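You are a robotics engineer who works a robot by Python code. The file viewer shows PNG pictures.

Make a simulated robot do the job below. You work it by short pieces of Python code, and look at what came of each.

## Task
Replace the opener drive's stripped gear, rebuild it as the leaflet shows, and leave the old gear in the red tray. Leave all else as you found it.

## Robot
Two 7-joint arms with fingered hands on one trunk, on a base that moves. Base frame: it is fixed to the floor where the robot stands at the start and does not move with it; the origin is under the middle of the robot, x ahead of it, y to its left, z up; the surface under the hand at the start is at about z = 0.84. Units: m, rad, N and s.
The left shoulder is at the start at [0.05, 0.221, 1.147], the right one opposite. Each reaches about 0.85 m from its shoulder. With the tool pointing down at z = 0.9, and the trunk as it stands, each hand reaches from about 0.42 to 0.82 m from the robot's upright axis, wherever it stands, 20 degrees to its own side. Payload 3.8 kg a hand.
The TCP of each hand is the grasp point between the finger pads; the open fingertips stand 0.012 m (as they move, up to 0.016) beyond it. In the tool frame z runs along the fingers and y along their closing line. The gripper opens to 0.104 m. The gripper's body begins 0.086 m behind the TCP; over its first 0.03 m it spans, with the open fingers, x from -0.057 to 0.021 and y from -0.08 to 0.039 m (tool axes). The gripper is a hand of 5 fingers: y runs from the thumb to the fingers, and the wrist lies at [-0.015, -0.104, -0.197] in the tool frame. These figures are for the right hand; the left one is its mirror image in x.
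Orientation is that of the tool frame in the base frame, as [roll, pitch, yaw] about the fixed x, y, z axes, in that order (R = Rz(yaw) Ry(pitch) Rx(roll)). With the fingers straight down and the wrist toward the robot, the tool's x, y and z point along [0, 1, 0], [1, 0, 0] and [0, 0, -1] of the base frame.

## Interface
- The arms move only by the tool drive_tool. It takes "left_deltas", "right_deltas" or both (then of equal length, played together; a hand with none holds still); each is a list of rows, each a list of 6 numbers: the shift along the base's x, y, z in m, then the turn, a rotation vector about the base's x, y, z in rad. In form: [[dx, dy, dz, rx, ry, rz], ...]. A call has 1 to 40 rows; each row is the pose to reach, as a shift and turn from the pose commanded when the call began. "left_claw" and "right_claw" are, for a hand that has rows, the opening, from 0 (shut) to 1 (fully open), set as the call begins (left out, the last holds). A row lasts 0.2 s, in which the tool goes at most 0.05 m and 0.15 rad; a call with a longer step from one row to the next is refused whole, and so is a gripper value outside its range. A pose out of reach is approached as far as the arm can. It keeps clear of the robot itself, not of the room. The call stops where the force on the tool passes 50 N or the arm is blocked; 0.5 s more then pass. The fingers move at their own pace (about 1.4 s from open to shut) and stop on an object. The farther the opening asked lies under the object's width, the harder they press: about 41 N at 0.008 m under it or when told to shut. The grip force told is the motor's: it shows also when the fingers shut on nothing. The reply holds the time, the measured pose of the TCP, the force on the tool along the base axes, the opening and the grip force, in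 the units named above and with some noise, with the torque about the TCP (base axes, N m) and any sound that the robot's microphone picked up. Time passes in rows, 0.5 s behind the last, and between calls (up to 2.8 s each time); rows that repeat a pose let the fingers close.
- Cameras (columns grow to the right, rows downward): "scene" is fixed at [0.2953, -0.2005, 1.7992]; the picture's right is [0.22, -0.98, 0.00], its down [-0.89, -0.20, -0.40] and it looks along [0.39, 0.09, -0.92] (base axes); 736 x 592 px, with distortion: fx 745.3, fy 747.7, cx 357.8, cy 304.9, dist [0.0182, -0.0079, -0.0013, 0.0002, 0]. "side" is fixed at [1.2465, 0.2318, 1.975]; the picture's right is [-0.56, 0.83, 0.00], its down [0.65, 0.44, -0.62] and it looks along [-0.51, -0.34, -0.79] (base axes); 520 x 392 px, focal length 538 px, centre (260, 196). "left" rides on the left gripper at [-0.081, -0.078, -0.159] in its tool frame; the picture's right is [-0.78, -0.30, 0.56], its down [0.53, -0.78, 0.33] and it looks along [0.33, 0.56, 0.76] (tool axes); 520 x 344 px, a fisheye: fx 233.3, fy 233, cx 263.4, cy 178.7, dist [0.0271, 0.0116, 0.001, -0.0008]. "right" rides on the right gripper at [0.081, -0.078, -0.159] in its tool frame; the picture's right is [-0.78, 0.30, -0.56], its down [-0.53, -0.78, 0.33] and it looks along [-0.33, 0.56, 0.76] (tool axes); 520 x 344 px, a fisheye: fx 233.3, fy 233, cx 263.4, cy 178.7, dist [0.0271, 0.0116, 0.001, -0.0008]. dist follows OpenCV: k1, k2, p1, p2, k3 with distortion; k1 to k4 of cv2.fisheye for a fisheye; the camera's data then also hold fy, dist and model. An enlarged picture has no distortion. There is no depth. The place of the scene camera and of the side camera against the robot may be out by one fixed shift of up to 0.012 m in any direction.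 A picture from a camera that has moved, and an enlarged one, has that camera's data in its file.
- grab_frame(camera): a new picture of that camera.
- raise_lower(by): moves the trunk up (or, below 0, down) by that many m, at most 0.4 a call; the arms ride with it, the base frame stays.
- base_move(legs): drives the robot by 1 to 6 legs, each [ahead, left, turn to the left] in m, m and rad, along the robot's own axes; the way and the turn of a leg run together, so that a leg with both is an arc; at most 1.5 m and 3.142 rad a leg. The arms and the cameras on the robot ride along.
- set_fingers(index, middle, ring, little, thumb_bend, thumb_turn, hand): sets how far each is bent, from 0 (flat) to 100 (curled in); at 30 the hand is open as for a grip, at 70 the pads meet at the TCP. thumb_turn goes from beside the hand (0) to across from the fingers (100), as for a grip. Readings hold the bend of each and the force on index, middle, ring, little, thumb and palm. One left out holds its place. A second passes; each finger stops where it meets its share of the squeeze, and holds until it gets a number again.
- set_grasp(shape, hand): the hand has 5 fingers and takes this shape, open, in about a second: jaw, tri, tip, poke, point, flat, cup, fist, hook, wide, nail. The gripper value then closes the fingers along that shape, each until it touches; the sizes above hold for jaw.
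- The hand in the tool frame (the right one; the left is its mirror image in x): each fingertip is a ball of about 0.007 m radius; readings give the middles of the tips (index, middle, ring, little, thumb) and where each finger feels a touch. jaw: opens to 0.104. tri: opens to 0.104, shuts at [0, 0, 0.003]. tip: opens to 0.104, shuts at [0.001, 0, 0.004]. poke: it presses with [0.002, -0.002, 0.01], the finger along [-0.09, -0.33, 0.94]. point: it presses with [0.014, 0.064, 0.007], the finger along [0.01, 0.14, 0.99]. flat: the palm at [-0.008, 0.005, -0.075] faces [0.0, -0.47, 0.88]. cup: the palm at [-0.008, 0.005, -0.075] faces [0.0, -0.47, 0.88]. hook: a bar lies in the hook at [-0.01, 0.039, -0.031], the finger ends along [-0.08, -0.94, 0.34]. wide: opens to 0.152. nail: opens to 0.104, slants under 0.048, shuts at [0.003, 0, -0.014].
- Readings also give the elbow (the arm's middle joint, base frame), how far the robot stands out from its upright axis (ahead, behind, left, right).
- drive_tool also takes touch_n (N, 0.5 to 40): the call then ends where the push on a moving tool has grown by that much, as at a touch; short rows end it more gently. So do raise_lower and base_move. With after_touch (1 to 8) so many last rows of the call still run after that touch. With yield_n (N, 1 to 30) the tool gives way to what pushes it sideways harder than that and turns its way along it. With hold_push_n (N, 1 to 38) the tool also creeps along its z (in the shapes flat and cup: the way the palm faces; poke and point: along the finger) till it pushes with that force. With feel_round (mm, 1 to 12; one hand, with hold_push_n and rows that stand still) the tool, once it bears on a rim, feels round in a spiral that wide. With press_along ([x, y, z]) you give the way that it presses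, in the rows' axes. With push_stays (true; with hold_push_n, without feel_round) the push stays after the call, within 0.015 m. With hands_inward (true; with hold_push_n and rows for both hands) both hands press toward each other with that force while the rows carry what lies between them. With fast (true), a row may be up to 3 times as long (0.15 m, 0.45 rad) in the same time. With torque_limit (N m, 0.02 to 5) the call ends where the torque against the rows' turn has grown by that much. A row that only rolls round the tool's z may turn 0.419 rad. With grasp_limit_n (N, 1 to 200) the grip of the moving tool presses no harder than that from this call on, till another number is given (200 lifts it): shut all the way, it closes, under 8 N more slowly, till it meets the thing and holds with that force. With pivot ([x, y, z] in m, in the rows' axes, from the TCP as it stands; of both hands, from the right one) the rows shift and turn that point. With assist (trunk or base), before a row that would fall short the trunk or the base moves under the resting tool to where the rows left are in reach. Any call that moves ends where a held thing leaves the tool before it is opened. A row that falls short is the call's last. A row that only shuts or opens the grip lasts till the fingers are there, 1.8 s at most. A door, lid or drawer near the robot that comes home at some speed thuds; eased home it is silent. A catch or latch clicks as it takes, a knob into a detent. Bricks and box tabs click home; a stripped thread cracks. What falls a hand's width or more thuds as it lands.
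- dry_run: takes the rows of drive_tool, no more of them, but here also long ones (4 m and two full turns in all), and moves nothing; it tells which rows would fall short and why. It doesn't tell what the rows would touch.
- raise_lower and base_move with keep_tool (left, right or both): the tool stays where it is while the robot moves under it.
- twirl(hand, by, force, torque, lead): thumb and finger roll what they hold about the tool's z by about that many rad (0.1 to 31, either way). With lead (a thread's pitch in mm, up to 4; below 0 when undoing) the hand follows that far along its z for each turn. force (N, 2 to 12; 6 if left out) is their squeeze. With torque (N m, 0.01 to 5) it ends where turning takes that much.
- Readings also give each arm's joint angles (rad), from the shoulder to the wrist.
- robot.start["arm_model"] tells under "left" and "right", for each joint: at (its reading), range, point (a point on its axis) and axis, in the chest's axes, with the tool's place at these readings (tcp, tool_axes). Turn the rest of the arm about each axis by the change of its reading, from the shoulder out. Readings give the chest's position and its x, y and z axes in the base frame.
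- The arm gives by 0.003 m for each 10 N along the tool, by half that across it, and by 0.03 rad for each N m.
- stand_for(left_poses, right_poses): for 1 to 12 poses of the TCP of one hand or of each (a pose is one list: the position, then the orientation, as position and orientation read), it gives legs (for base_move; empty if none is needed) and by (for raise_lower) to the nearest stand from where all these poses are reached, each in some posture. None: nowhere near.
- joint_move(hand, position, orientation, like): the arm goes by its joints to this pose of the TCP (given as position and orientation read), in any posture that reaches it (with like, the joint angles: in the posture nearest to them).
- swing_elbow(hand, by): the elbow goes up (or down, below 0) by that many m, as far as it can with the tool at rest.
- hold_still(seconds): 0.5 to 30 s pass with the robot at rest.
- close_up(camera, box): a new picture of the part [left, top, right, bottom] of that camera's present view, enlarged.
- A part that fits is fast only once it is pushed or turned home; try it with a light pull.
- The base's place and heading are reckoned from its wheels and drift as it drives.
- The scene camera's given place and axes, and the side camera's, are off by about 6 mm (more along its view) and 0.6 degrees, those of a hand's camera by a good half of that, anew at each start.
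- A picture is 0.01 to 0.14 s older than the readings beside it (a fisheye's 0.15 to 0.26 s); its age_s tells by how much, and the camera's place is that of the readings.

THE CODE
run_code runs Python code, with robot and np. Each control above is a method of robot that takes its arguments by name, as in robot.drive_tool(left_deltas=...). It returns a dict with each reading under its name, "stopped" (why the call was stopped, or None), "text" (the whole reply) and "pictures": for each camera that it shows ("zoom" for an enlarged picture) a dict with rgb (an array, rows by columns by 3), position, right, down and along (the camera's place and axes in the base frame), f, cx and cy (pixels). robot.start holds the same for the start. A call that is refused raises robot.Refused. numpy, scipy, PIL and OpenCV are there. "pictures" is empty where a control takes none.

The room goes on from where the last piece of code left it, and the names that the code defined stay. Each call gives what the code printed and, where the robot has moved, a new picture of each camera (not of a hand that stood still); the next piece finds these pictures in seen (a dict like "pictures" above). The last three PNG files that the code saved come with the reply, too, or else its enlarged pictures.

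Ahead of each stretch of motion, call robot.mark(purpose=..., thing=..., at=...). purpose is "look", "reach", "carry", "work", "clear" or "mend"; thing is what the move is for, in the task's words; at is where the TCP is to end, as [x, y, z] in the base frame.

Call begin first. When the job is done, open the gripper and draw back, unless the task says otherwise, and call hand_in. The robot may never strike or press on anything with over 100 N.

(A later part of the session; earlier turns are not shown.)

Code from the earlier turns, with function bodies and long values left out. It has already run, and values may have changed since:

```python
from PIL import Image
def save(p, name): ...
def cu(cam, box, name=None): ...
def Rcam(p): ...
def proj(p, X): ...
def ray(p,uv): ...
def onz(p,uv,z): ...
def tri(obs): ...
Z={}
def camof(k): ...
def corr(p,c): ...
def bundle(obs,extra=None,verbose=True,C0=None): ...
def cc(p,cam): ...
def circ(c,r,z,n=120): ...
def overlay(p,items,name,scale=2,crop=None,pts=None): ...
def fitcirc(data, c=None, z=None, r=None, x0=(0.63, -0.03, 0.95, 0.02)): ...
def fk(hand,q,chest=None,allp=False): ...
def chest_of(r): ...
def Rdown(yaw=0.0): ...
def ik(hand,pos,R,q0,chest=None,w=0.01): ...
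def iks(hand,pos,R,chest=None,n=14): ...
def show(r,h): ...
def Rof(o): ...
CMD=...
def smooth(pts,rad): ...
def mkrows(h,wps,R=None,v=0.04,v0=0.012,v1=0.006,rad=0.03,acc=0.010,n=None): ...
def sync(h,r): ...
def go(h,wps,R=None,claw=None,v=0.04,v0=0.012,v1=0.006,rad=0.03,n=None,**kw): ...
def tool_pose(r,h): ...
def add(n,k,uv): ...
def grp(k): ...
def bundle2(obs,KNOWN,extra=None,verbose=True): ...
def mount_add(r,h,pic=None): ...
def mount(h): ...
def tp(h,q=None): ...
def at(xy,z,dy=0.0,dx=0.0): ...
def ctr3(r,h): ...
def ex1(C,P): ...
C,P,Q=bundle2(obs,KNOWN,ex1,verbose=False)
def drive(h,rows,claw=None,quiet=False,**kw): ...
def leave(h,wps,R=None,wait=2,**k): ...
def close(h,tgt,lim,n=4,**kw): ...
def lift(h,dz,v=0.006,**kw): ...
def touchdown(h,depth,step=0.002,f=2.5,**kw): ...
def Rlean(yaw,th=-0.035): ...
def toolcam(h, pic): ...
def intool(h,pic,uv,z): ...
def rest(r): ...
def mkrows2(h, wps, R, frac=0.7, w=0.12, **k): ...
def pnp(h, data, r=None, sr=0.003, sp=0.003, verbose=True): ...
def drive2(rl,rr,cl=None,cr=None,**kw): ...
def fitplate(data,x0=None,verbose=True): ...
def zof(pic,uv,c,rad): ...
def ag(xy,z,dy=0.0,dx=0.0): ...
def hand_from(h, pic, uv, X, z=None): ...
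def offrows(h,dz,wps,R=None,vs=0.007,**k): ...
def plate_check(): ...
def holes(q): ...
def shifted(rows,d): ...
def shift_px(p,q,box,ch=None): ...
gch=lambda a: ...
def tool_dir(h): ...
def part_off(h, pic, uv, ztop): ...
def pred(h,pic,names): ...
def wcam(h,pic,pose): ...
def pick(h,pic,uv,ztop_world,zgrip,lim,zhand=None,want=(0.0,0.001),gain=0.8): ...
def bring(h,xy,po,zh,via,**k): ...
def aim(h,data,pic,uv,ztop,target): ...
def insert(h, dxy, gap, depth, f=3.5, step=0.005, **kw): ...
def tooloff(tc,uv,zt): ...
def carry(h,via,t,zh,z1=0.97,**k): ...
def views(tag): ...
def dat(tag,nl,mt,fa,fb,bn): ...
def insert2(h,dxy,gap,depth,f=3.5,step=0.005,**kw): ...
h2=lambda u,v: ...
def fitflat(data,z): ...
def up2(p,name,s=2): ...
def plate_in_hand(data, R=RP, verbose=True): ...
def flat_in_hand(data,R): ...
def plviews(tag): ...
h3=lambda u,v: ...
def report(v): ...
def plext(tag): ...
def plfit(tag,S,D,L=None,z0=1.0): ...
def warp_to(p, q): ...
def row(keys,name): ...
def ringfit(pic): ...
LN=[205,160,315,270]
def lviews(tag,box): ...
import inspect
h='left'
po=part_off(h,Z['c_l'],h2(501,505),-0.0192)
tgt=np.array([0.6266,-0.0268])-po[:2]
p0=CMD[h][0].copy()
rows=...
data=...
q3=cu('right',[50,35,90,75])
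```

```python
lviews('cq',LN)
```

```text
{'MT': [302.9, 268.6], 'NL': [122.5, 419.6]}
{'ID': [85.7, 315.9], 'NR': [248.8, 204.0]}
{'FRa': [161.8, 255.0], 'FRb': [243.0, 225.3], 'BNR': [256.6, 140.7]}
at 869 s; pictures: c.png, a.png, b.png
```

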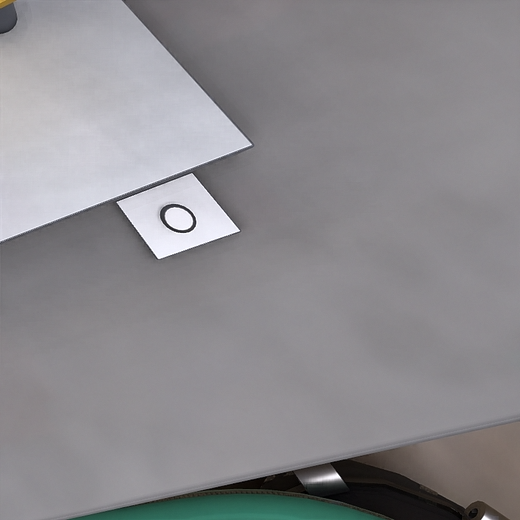

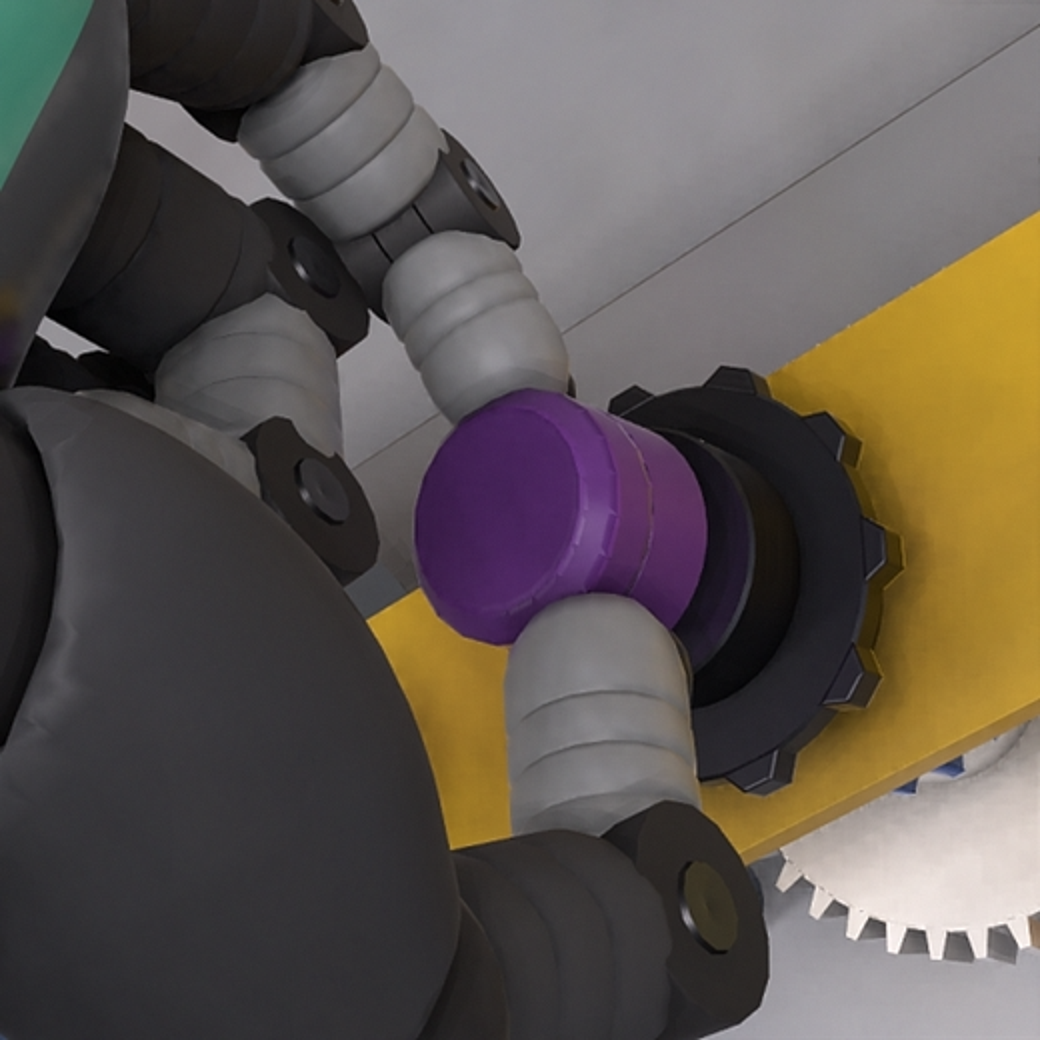

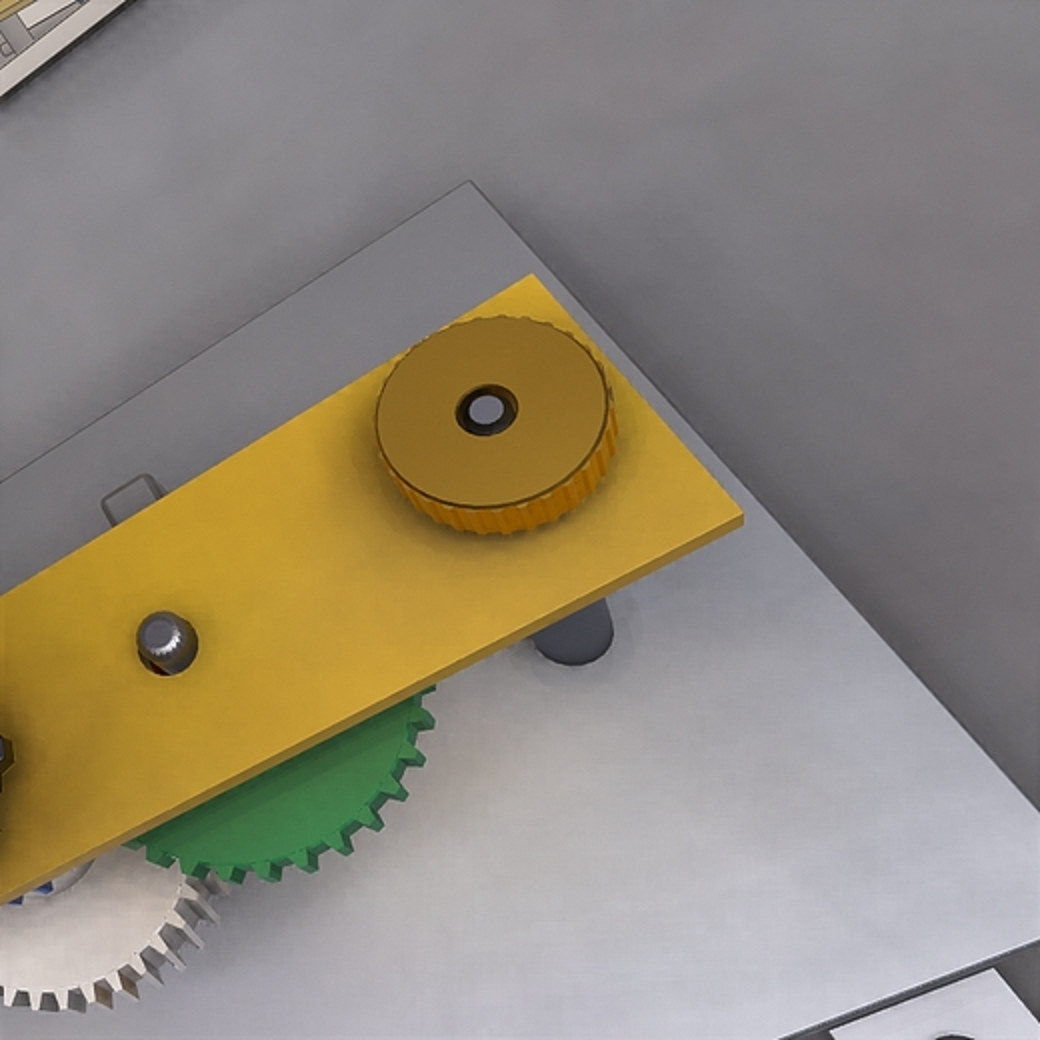

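```python
data=[(Z['cqb'],P['ID'],h2(160,630)),(Z['cqb'],P['NR'],h2(486,409)),(Z['cqb'],P['BFR'],h2(470,180)),
      (Z['cqc'],P['FRa'],(159,259)),(Z['cqc'],P['FRb'],(240.5,231)),(Z['cqc'],P['BNR'],(253.5,145.5))]
d,pp=aim(h,data,Z['cqa'],h2(499,510),-0.0192,P['MT'])
pose=pnp(h,data,sp=0.0012,verbose=False)
wc=wcam(h,Z['cqa'],pose)
im=Image.fromarray(np.asarray(Z['cqa']['rgb']).astype(np.uint8)).resize((1040,1040),Image.BICUBIC)
from PIL import ImageDraw
dr=ImageDraw.Draw(im)
def ring(c,r,col):
    a=np.linspace(0,2*np.pi,60); X=np.c_[c[0]+r*np.cos(a),c[1]+r*np.sin(a),np.full(60,c[2])]
    uv=np.array([proj(wc,x)[0] for x in X])*2+0.5
    dr.line([tuple(u) for u in uv],fill=col,width=1)
m=P['MT']
ring([m[0],m[1],0.9873],0.0128,(0,255,0)); ring([m[0],m[1],0.977],0.0128,(0,255,0)); ring([m[0],m[1],0.977],0.0196,(0,255,255))
ring([m[0],m[1],pp[2]+0.0025],0.0116,(255,255,0)); ring([m[0],m[1],pp[2]+0.0192],0.0088,(255,255,0)); ring([m[0],m[1],pp[2]+0.0115],0.0116,(255,128,0))
im.save('a.png')
```

```text
pnp pos [ 0.6286 -0.027   0.9913] d [-0.0003 -0.0013 -0.002  -0.002  -0.0052  0.0029] res [-0.1  1.6  0.3  0.1  0.6 -0.  -0.5  0.3 -0.2 -1.2  0.4 -1. ]
part [ 0.6271 -0.028   1.0105] correction [0.0005 0.0002]
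at 869 s; pictures: a.png
```

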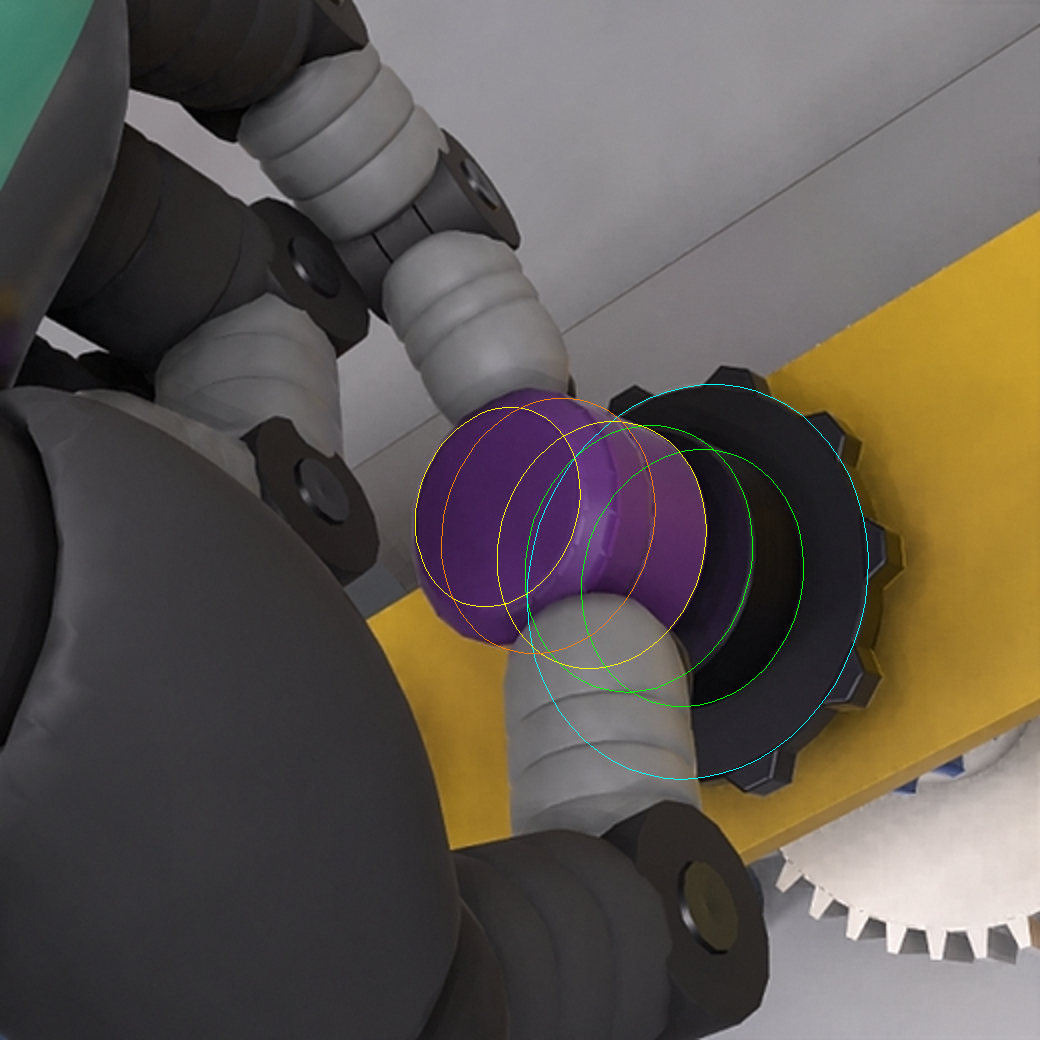

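```python
robot.mark(purpose='work',thing='purple cap',at=[0.6286,-0.0262,0.9855])
rows=[[0,0,0,0,0,0]]*2+[[-0.0002,-0.0003,-float(z),0,0,0] for z in np.arange(0.0015,0.0136,0.0015)]
r=drive(h,rows,claw=0.0,grasp_limit_n=20,touch_n=18); print(tp(h)[0])
Z['c_p']=cu('left',LN); up2(Z['c_p'],'a.png')
q3=cu('right',[50,35,90,75]); up2(q3,'c.png')
```

```text
stopped: None | t 871.3
left pos [0.6272, -0.0251, 0.9854] ori [3.134, 0.007, 1.62] F [-1.6, 1.4, 12.3] T [-0.03, 0.02, -0.05] w 0.0165 ff [21.8, 0.0, 0.1, 0.0, 23.4, 0.0]
  tips [[-0.0032, 0.0153, -0.0139], [0.0085, -0.0021, -0.0589], [0.0262, -0.0039, -0.066], [0.037, -0.0045, -0.0709], [-0.0027, -0.0167, -0.0154]] bend [73.0, 100.0, 100.0, 100.0, 50.0, 100.0]
  cmd [ 0.6287 -0.026   0.9798] q [1.792, 0.354, -1.581, 1.667, 1.012, -1.449, 1.403] touch [[-0.001, 0.0105, -0.0112], None, None, None, [-0.0032, -0.0119, -0.0115]] meanF None grip 19.5
  TEXT: ['heard: snap']
[ 0.6299 -0.0264  0.9855]
at 871 s; pictures: scene, left, side, a.png, c.png
```

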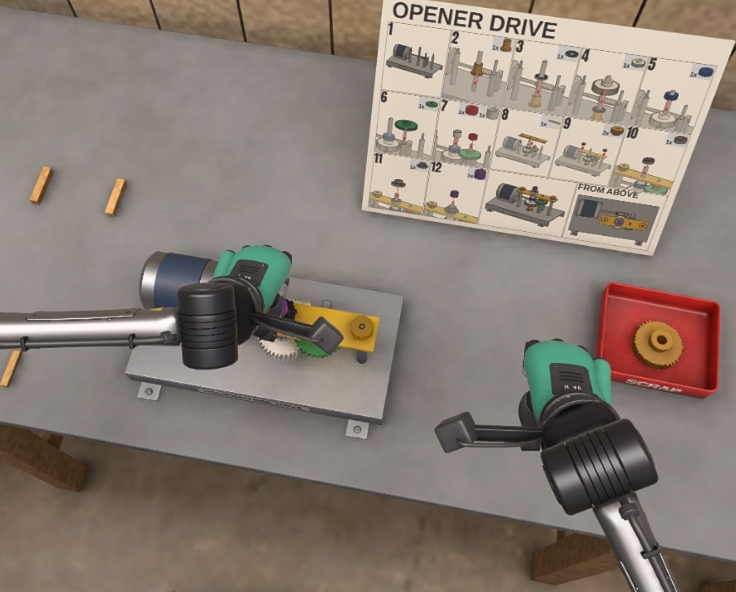

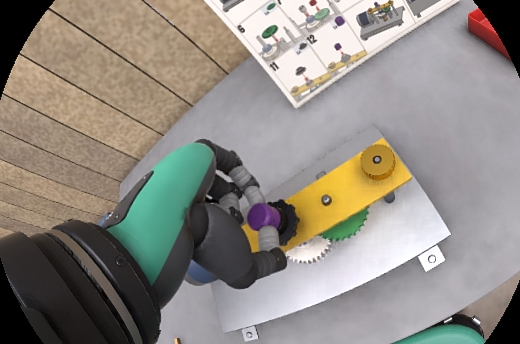

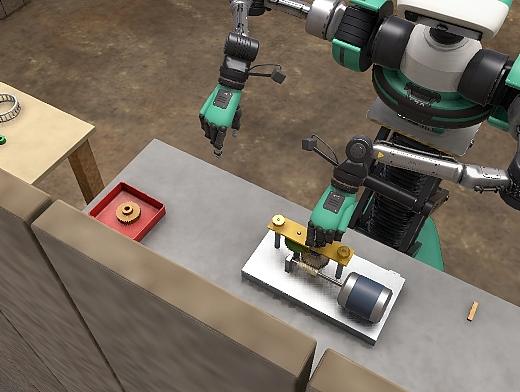

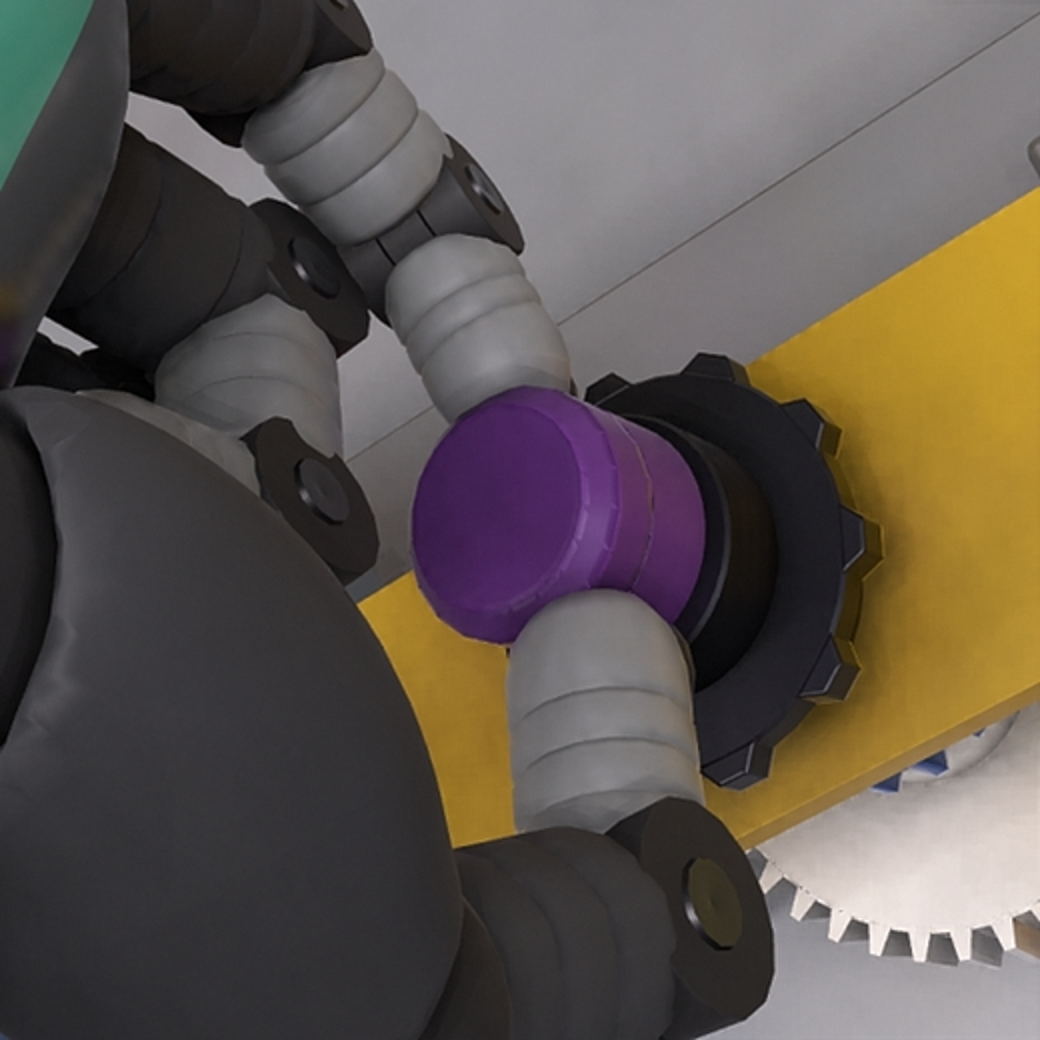

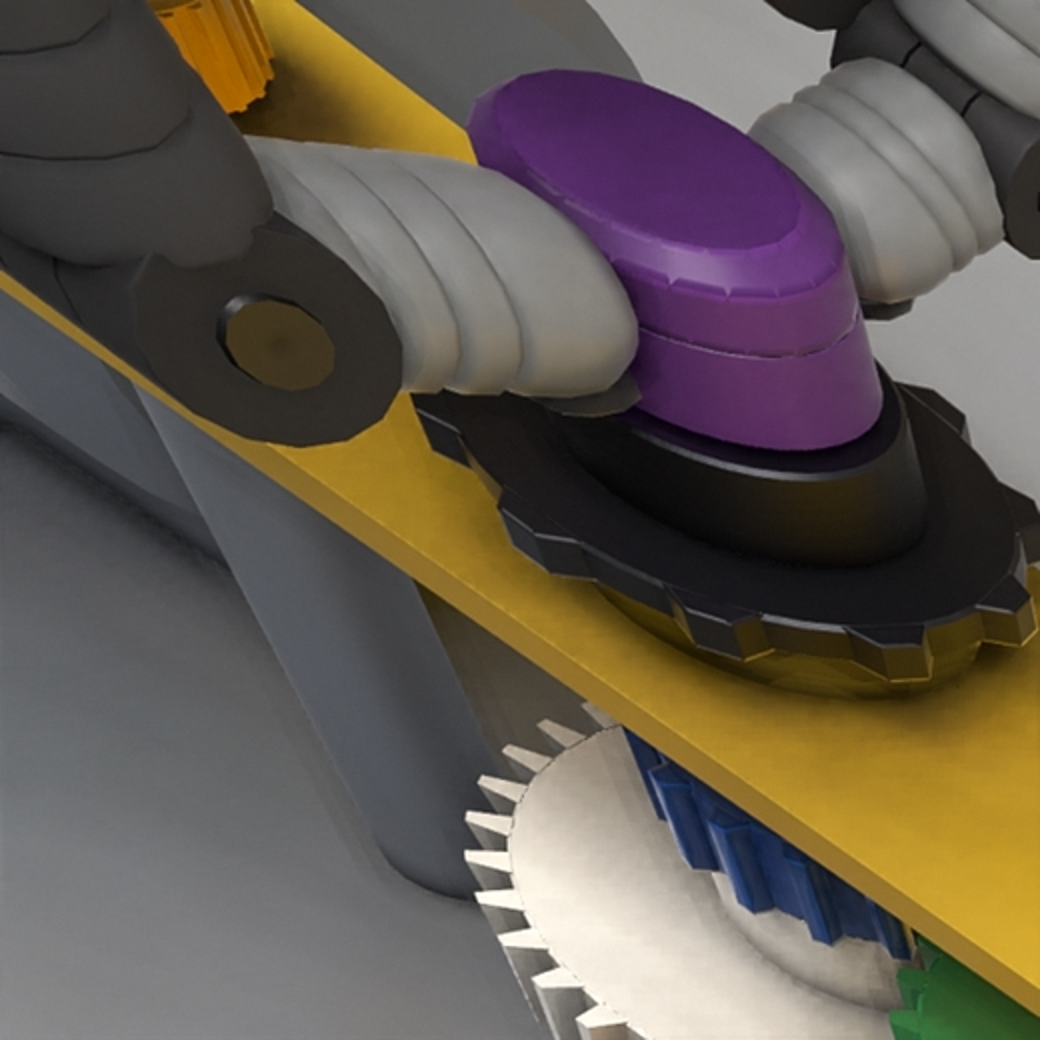

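```python
robot.mark(purpose='work',thing='purple cap',at=[0.6287,-0.026,0.987])
rows=[[0,0,z,0,0,0] for z in (0.002,0.004,0.0055,0.0065,0.0072,0.0072,0.0072)]
r=drive(h,rows,grasp_limit_n=20); print(tp(h)[0])
q3=cu('right',[50,35,90,75]); up2(q3,'c.png')
```

```text
stopped: None | t 873.2
left pos [0.629, -0.0256, 0.9852] ori [3.142, 0.006, 1.621] F [-2.9, 0.4, 0.2] T [0.03, -0.05, 0.01] w 0.0147 ff [15.0, 0.0, 0.1, 0.0, 17.6, 0.0]
  tips [[-0.0035, 0.0139, -0.0133], [0.0085, -0.0021, -0.0589], [0.0262, -0.0039, -0.066], [0.037, -0.0045, -0.0709], [-0.0036, -0.0164, -0.0137]] bend [73.0, 100.0, 100.0, 100.0, 50.0, 100.0]
  cmd [ 0.6287 -0.026   0.987 ] q [1.794, 0.353, -1.578, 1.665, 1.019, -1.454, 1.398] touch [[-0.0018, 0.0103, -0.0111], None, None, None, [-0.0034, -0.0121, -0.0122]] meanF [-2.03, -0.28, -0.32] grip 20.1
[ 0.6298 -0.0262  0.9862]
at 873 s; pictures: scene, side, c.png
```

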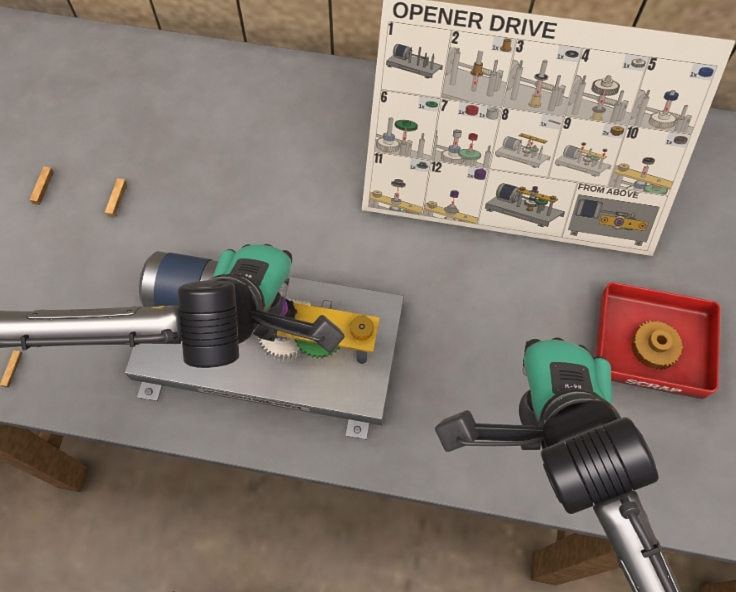

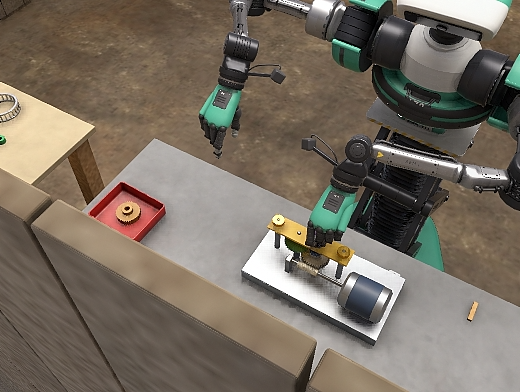

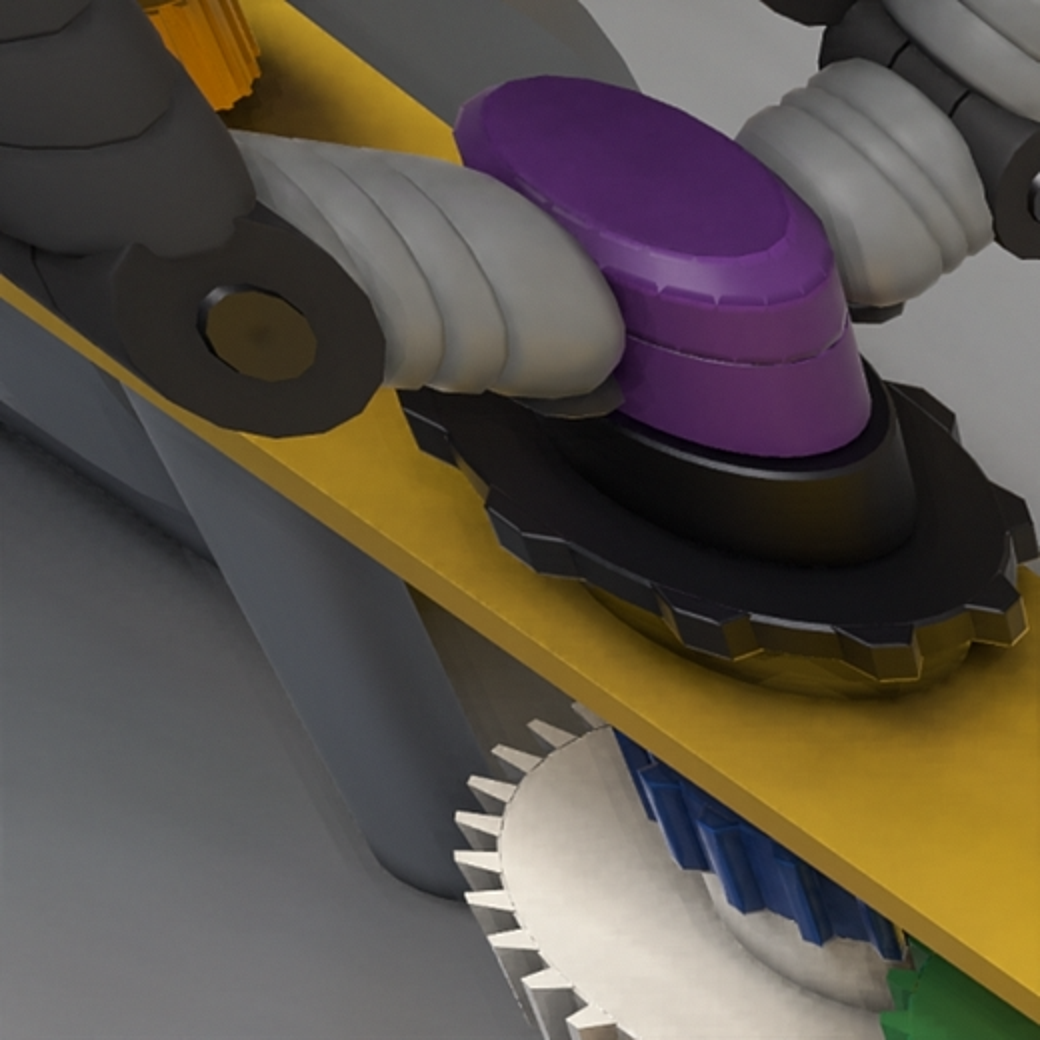

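```python
rows=[[0,0,z,0,0,0] for z in (0.0008,0.0014,0.0014,0.0014)]
r=drive(h,rows,grasp_limit_n=20); print(tp(h)[0])
q3=cu('right',[50,35,90,75]); up2(q3,'c.png')
```

```text
stopped: None | t 874.2
left pos [0.6276, -0.0248, 0.987] ori [3.139, 0.004, 1.62] F [-3.5, 0.7, -0.6] T [0.0, -0.04, 0.0] w 0.014 ff [17.2, 0.0, 0.0, 0.0, 21.8, 0.1]
  tips [[-0.0086, 0.0135, -0.013], [0.0085, -0.0021, -0.0589], [0.0262, -0.0039, -0.066], [0.037, -0.0045, -0.0709], [-0.0019, -0.0167, -0.0136]] bend [73.0, 100.0, 100.0, 100.0, 50.0, 100.0]
  cmd [ 0.6287 -0.026   0.9884] q [1.794, 0.356, -1.576, 1.669, 1.019, -1.456, 1.398] touch [[-0.0048, 0.0092, -0.009], None, None, None, [-0.0022, -0.0117, -0.0132]] meanF [-2.71, 0.76, -1.29] grip 19.4
[ 0.6278 -0.0257  0.9872]
at 874 s; pictures: scene, side, c.png
```

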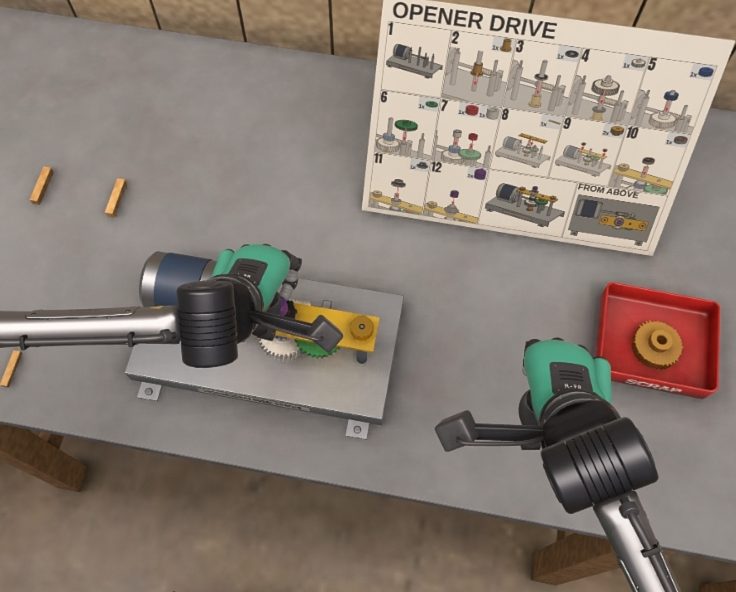

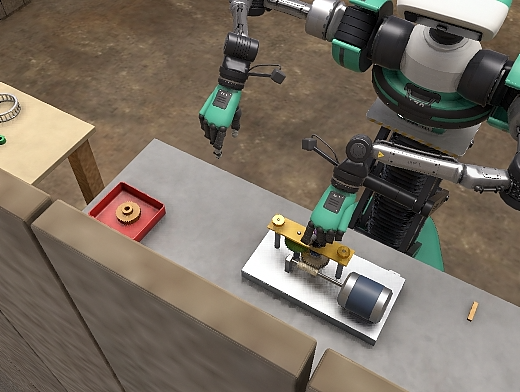

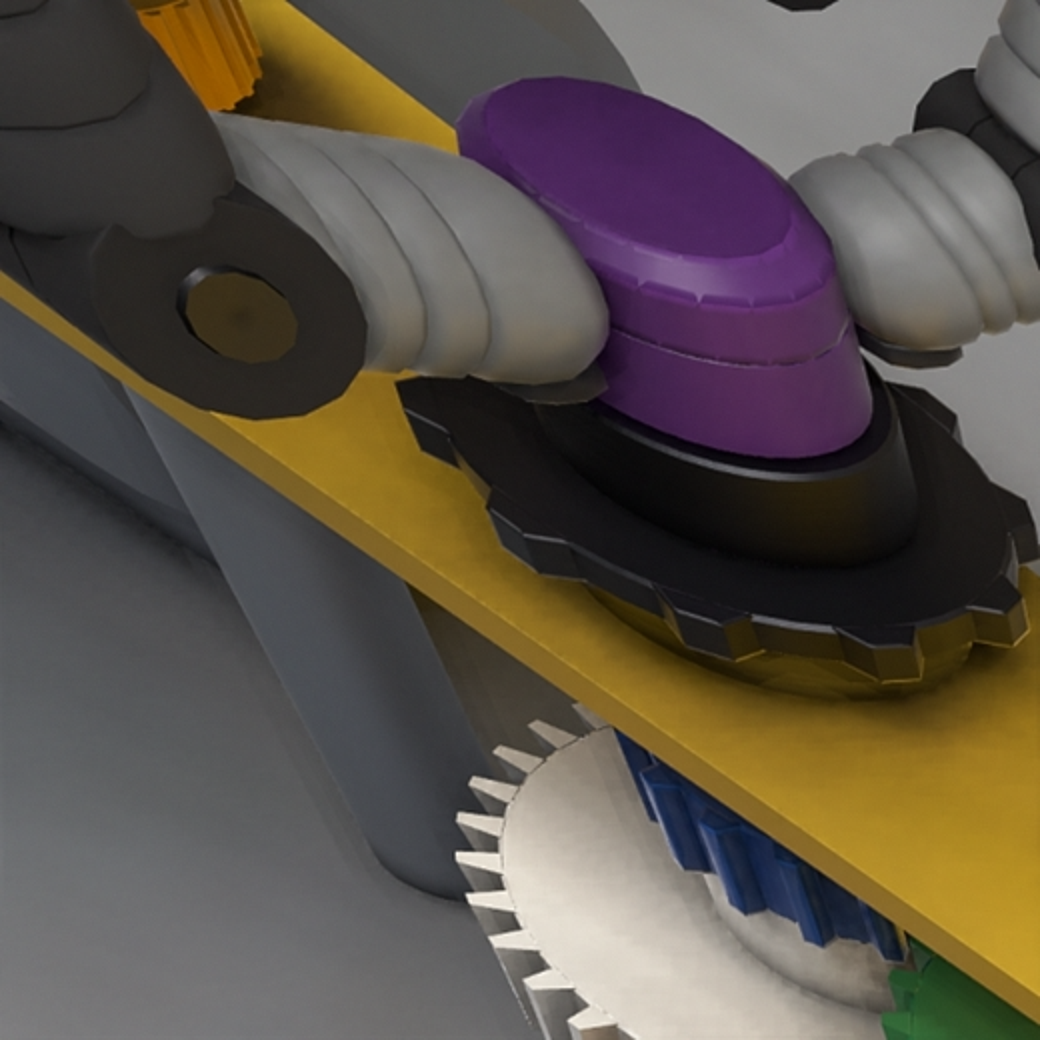

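```python
robot.mark(purpose='clear',thing='purple cap',at=[0.55,0.27,1.06])
rows=[[0,0,0,0,0,0],[0,0,0.0003,0,0,0],[0,0,0.002,0,0,0]]+[[0,0,z,0,0,0] for z in (0.007,0.016,0.028,0.04)]
r=drive(h,rows,claw=0.040,grasp_limit_n=20)
p0=CMD[h][0].copy()
rows=mkrows(h,[p0+[-0.01,0.03,0.025],np.array([0.55,0.27,1.06])],v=0.04,v0=0.012,v1=0.006,rad=0.04)
r=drive(h,rows,claw=0.08,grasp_limit_n=20)
Z['f_sc']=cu('scene',[210,265,390,380],'a.png')
Z['f_sd']=cu('side',[258,195,368,278],'b.png')
Z['f_r']=cu('right',[40,15,130,105]); up2(Z['f_r'],'c.png')
```

```text
stopped: None | t 877.1
left pos [0.6301, -0.0258, 1.0276] ori [3.141, 0.006, 1.618] F [-0.1, 0.0, 0.2] T [0.01, 0.01, -0.02] w 0.0405 ff [0.0, 0.0, 0.0, 0.0, 0.0, 0.0]
  tips [[-0.0012, 0.0271, -0.0137], [0.008, -0.0046, -0.0472], [0.025, -0.0066, -0.0564], [0.0363, -0.0075, -0.062], [-0.0015, -0.0277, -0.0151]] bend [64.0, 93.0, 95.0, 96.0, 43.0, 100.0]
  cmd [ 0.6287 -0.026   1.0284] q [1.841, 0.346, -1.517, 1.641, 1.075, -1.51, 1.347] touch None meanF None grip 0.0
stopped: None | t 879.6
left pos [0.5506, 0.2697, 1.0588] ori [3.141, 0.008, 1.62] F [0.2, 0.3, 0.4] T [0.04, -0.02, 0.01] w 0.0793 ff [0.0, 0.0, 0.0, 0.1, 0.0, 0.0]
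  tips [[0.0003, 0.0458, 0.0044], [0.008, -0.0046, -0.0472], [0.025, -0.0066, -0.0564], [0.0363, -0.0075, -0.062], [0.0002, -0.0483, 0.0037]] bend [39.0, 93.0, 95.0, 96.0, 40.0, 99.0]
  cmd [0.55 0.27 1.06] q [1.799, 1.361, -1.346, 2.187, 1.278, -1.398, 0.887] touch None meanF None grip 0.1
at 880 s; pictures: scene, left, side, a.png, b.png, c.png
```

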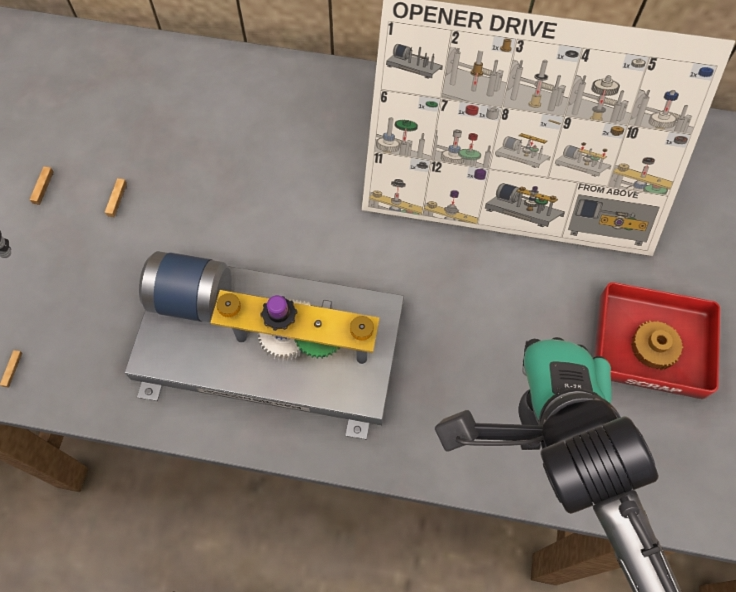

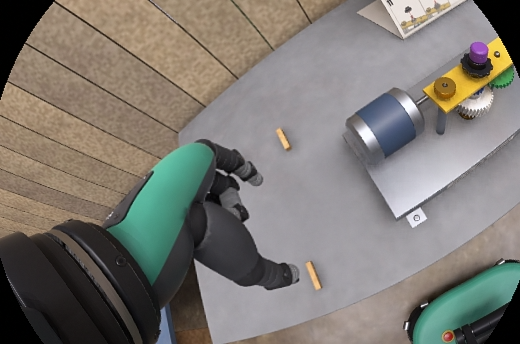

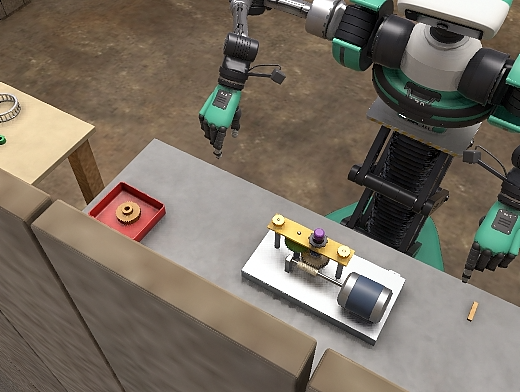

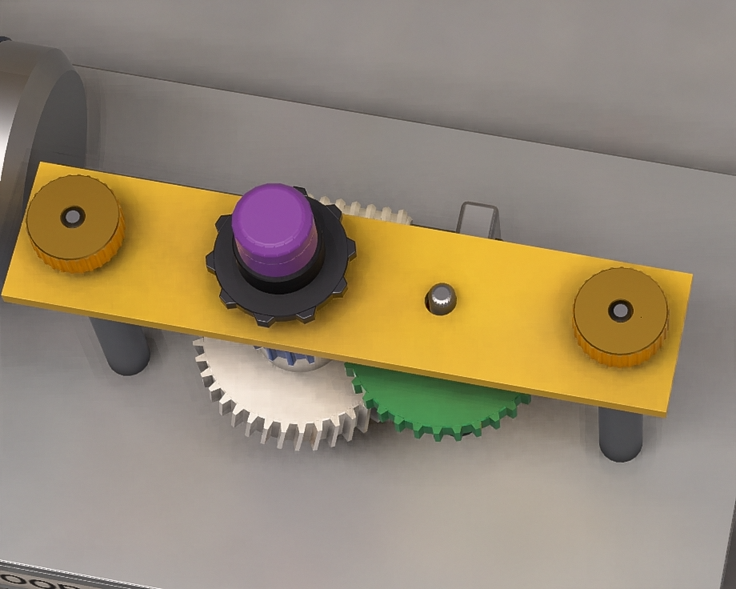

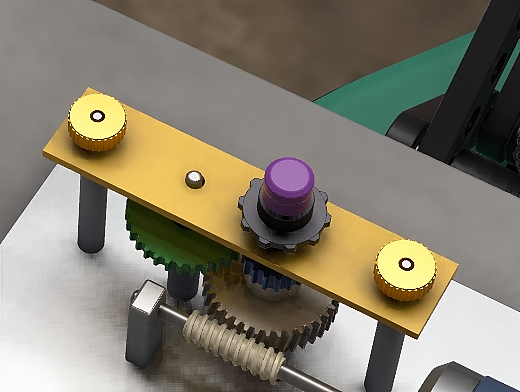

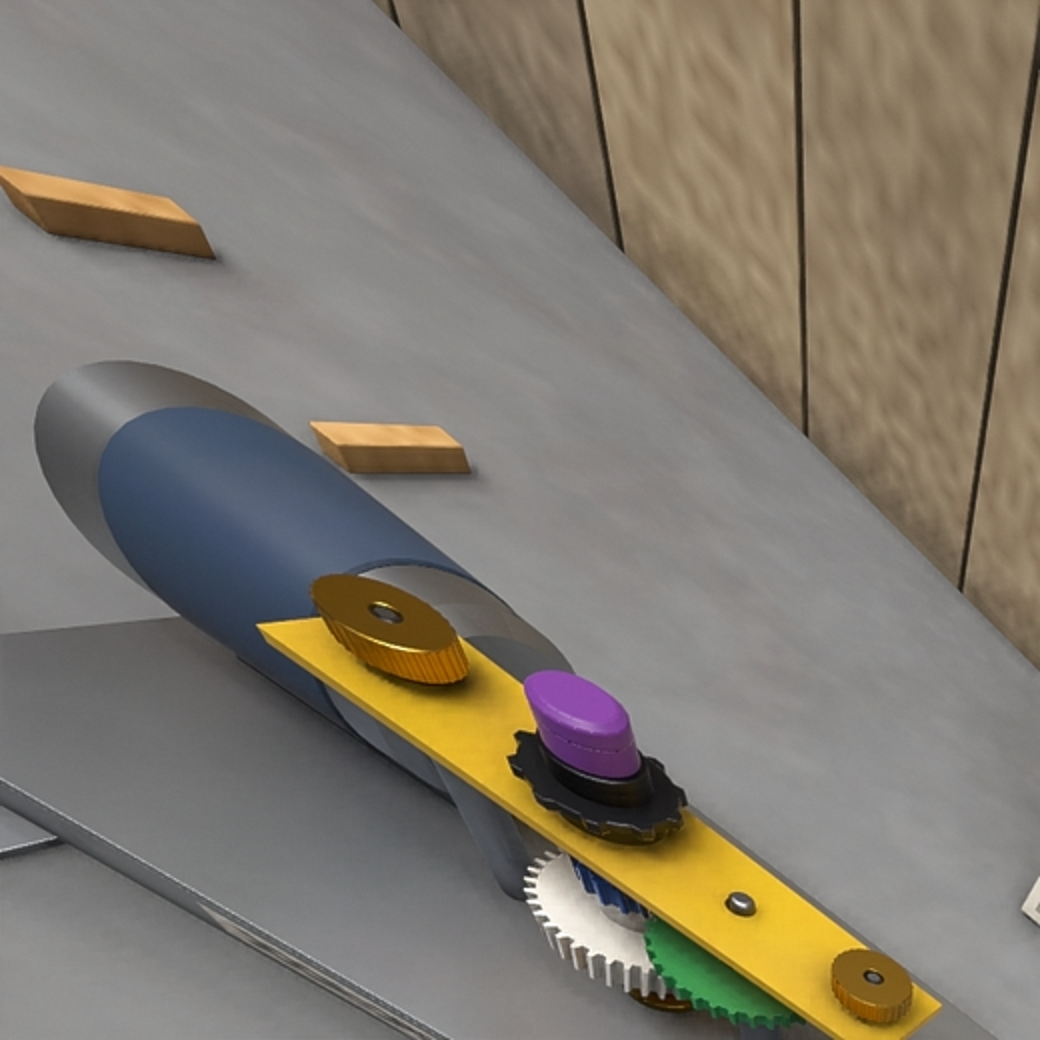

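```python
def A(p): return np.asarray(p['rgb']).astype(np.uint8)
for k in ['sd1','sc1','sc2','sc3']:
    if k in Z: print(k,A(Z[k]).shape,np.round(Z[k]['position'],4),Z[k]['f'])
print('now',np.round(Z['f_sd']['position'],4),Z['f_sd']['f'],np.round(Z['f_sc']['position'],4),Z['f_sc']['f'])
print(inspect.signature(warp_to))
s0=robot.start['pictures']
Image.fromarray(np.hstack([A(s0['scene']),A(seen['scene'])])).save('a.png')
Image.fromarray(np.hstack([A(Z['sd1']),A(Z['f_sd'])])).save('b.png')
q=cu('scene',[355,0,736,262]); up2(q,'c.png')
```

```text
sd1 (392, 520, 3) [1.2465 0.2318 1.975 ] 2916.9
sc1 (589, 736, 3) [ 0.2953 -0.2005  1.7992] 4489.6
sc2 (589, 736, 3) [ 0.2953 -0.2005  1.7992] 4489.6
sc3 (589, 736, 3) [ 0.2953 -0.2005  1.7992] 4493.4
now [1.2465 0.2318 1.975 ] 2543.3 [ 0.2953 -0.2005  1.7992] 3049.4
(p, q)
at 880 s; pictures: a.png, b.png, c.png
```

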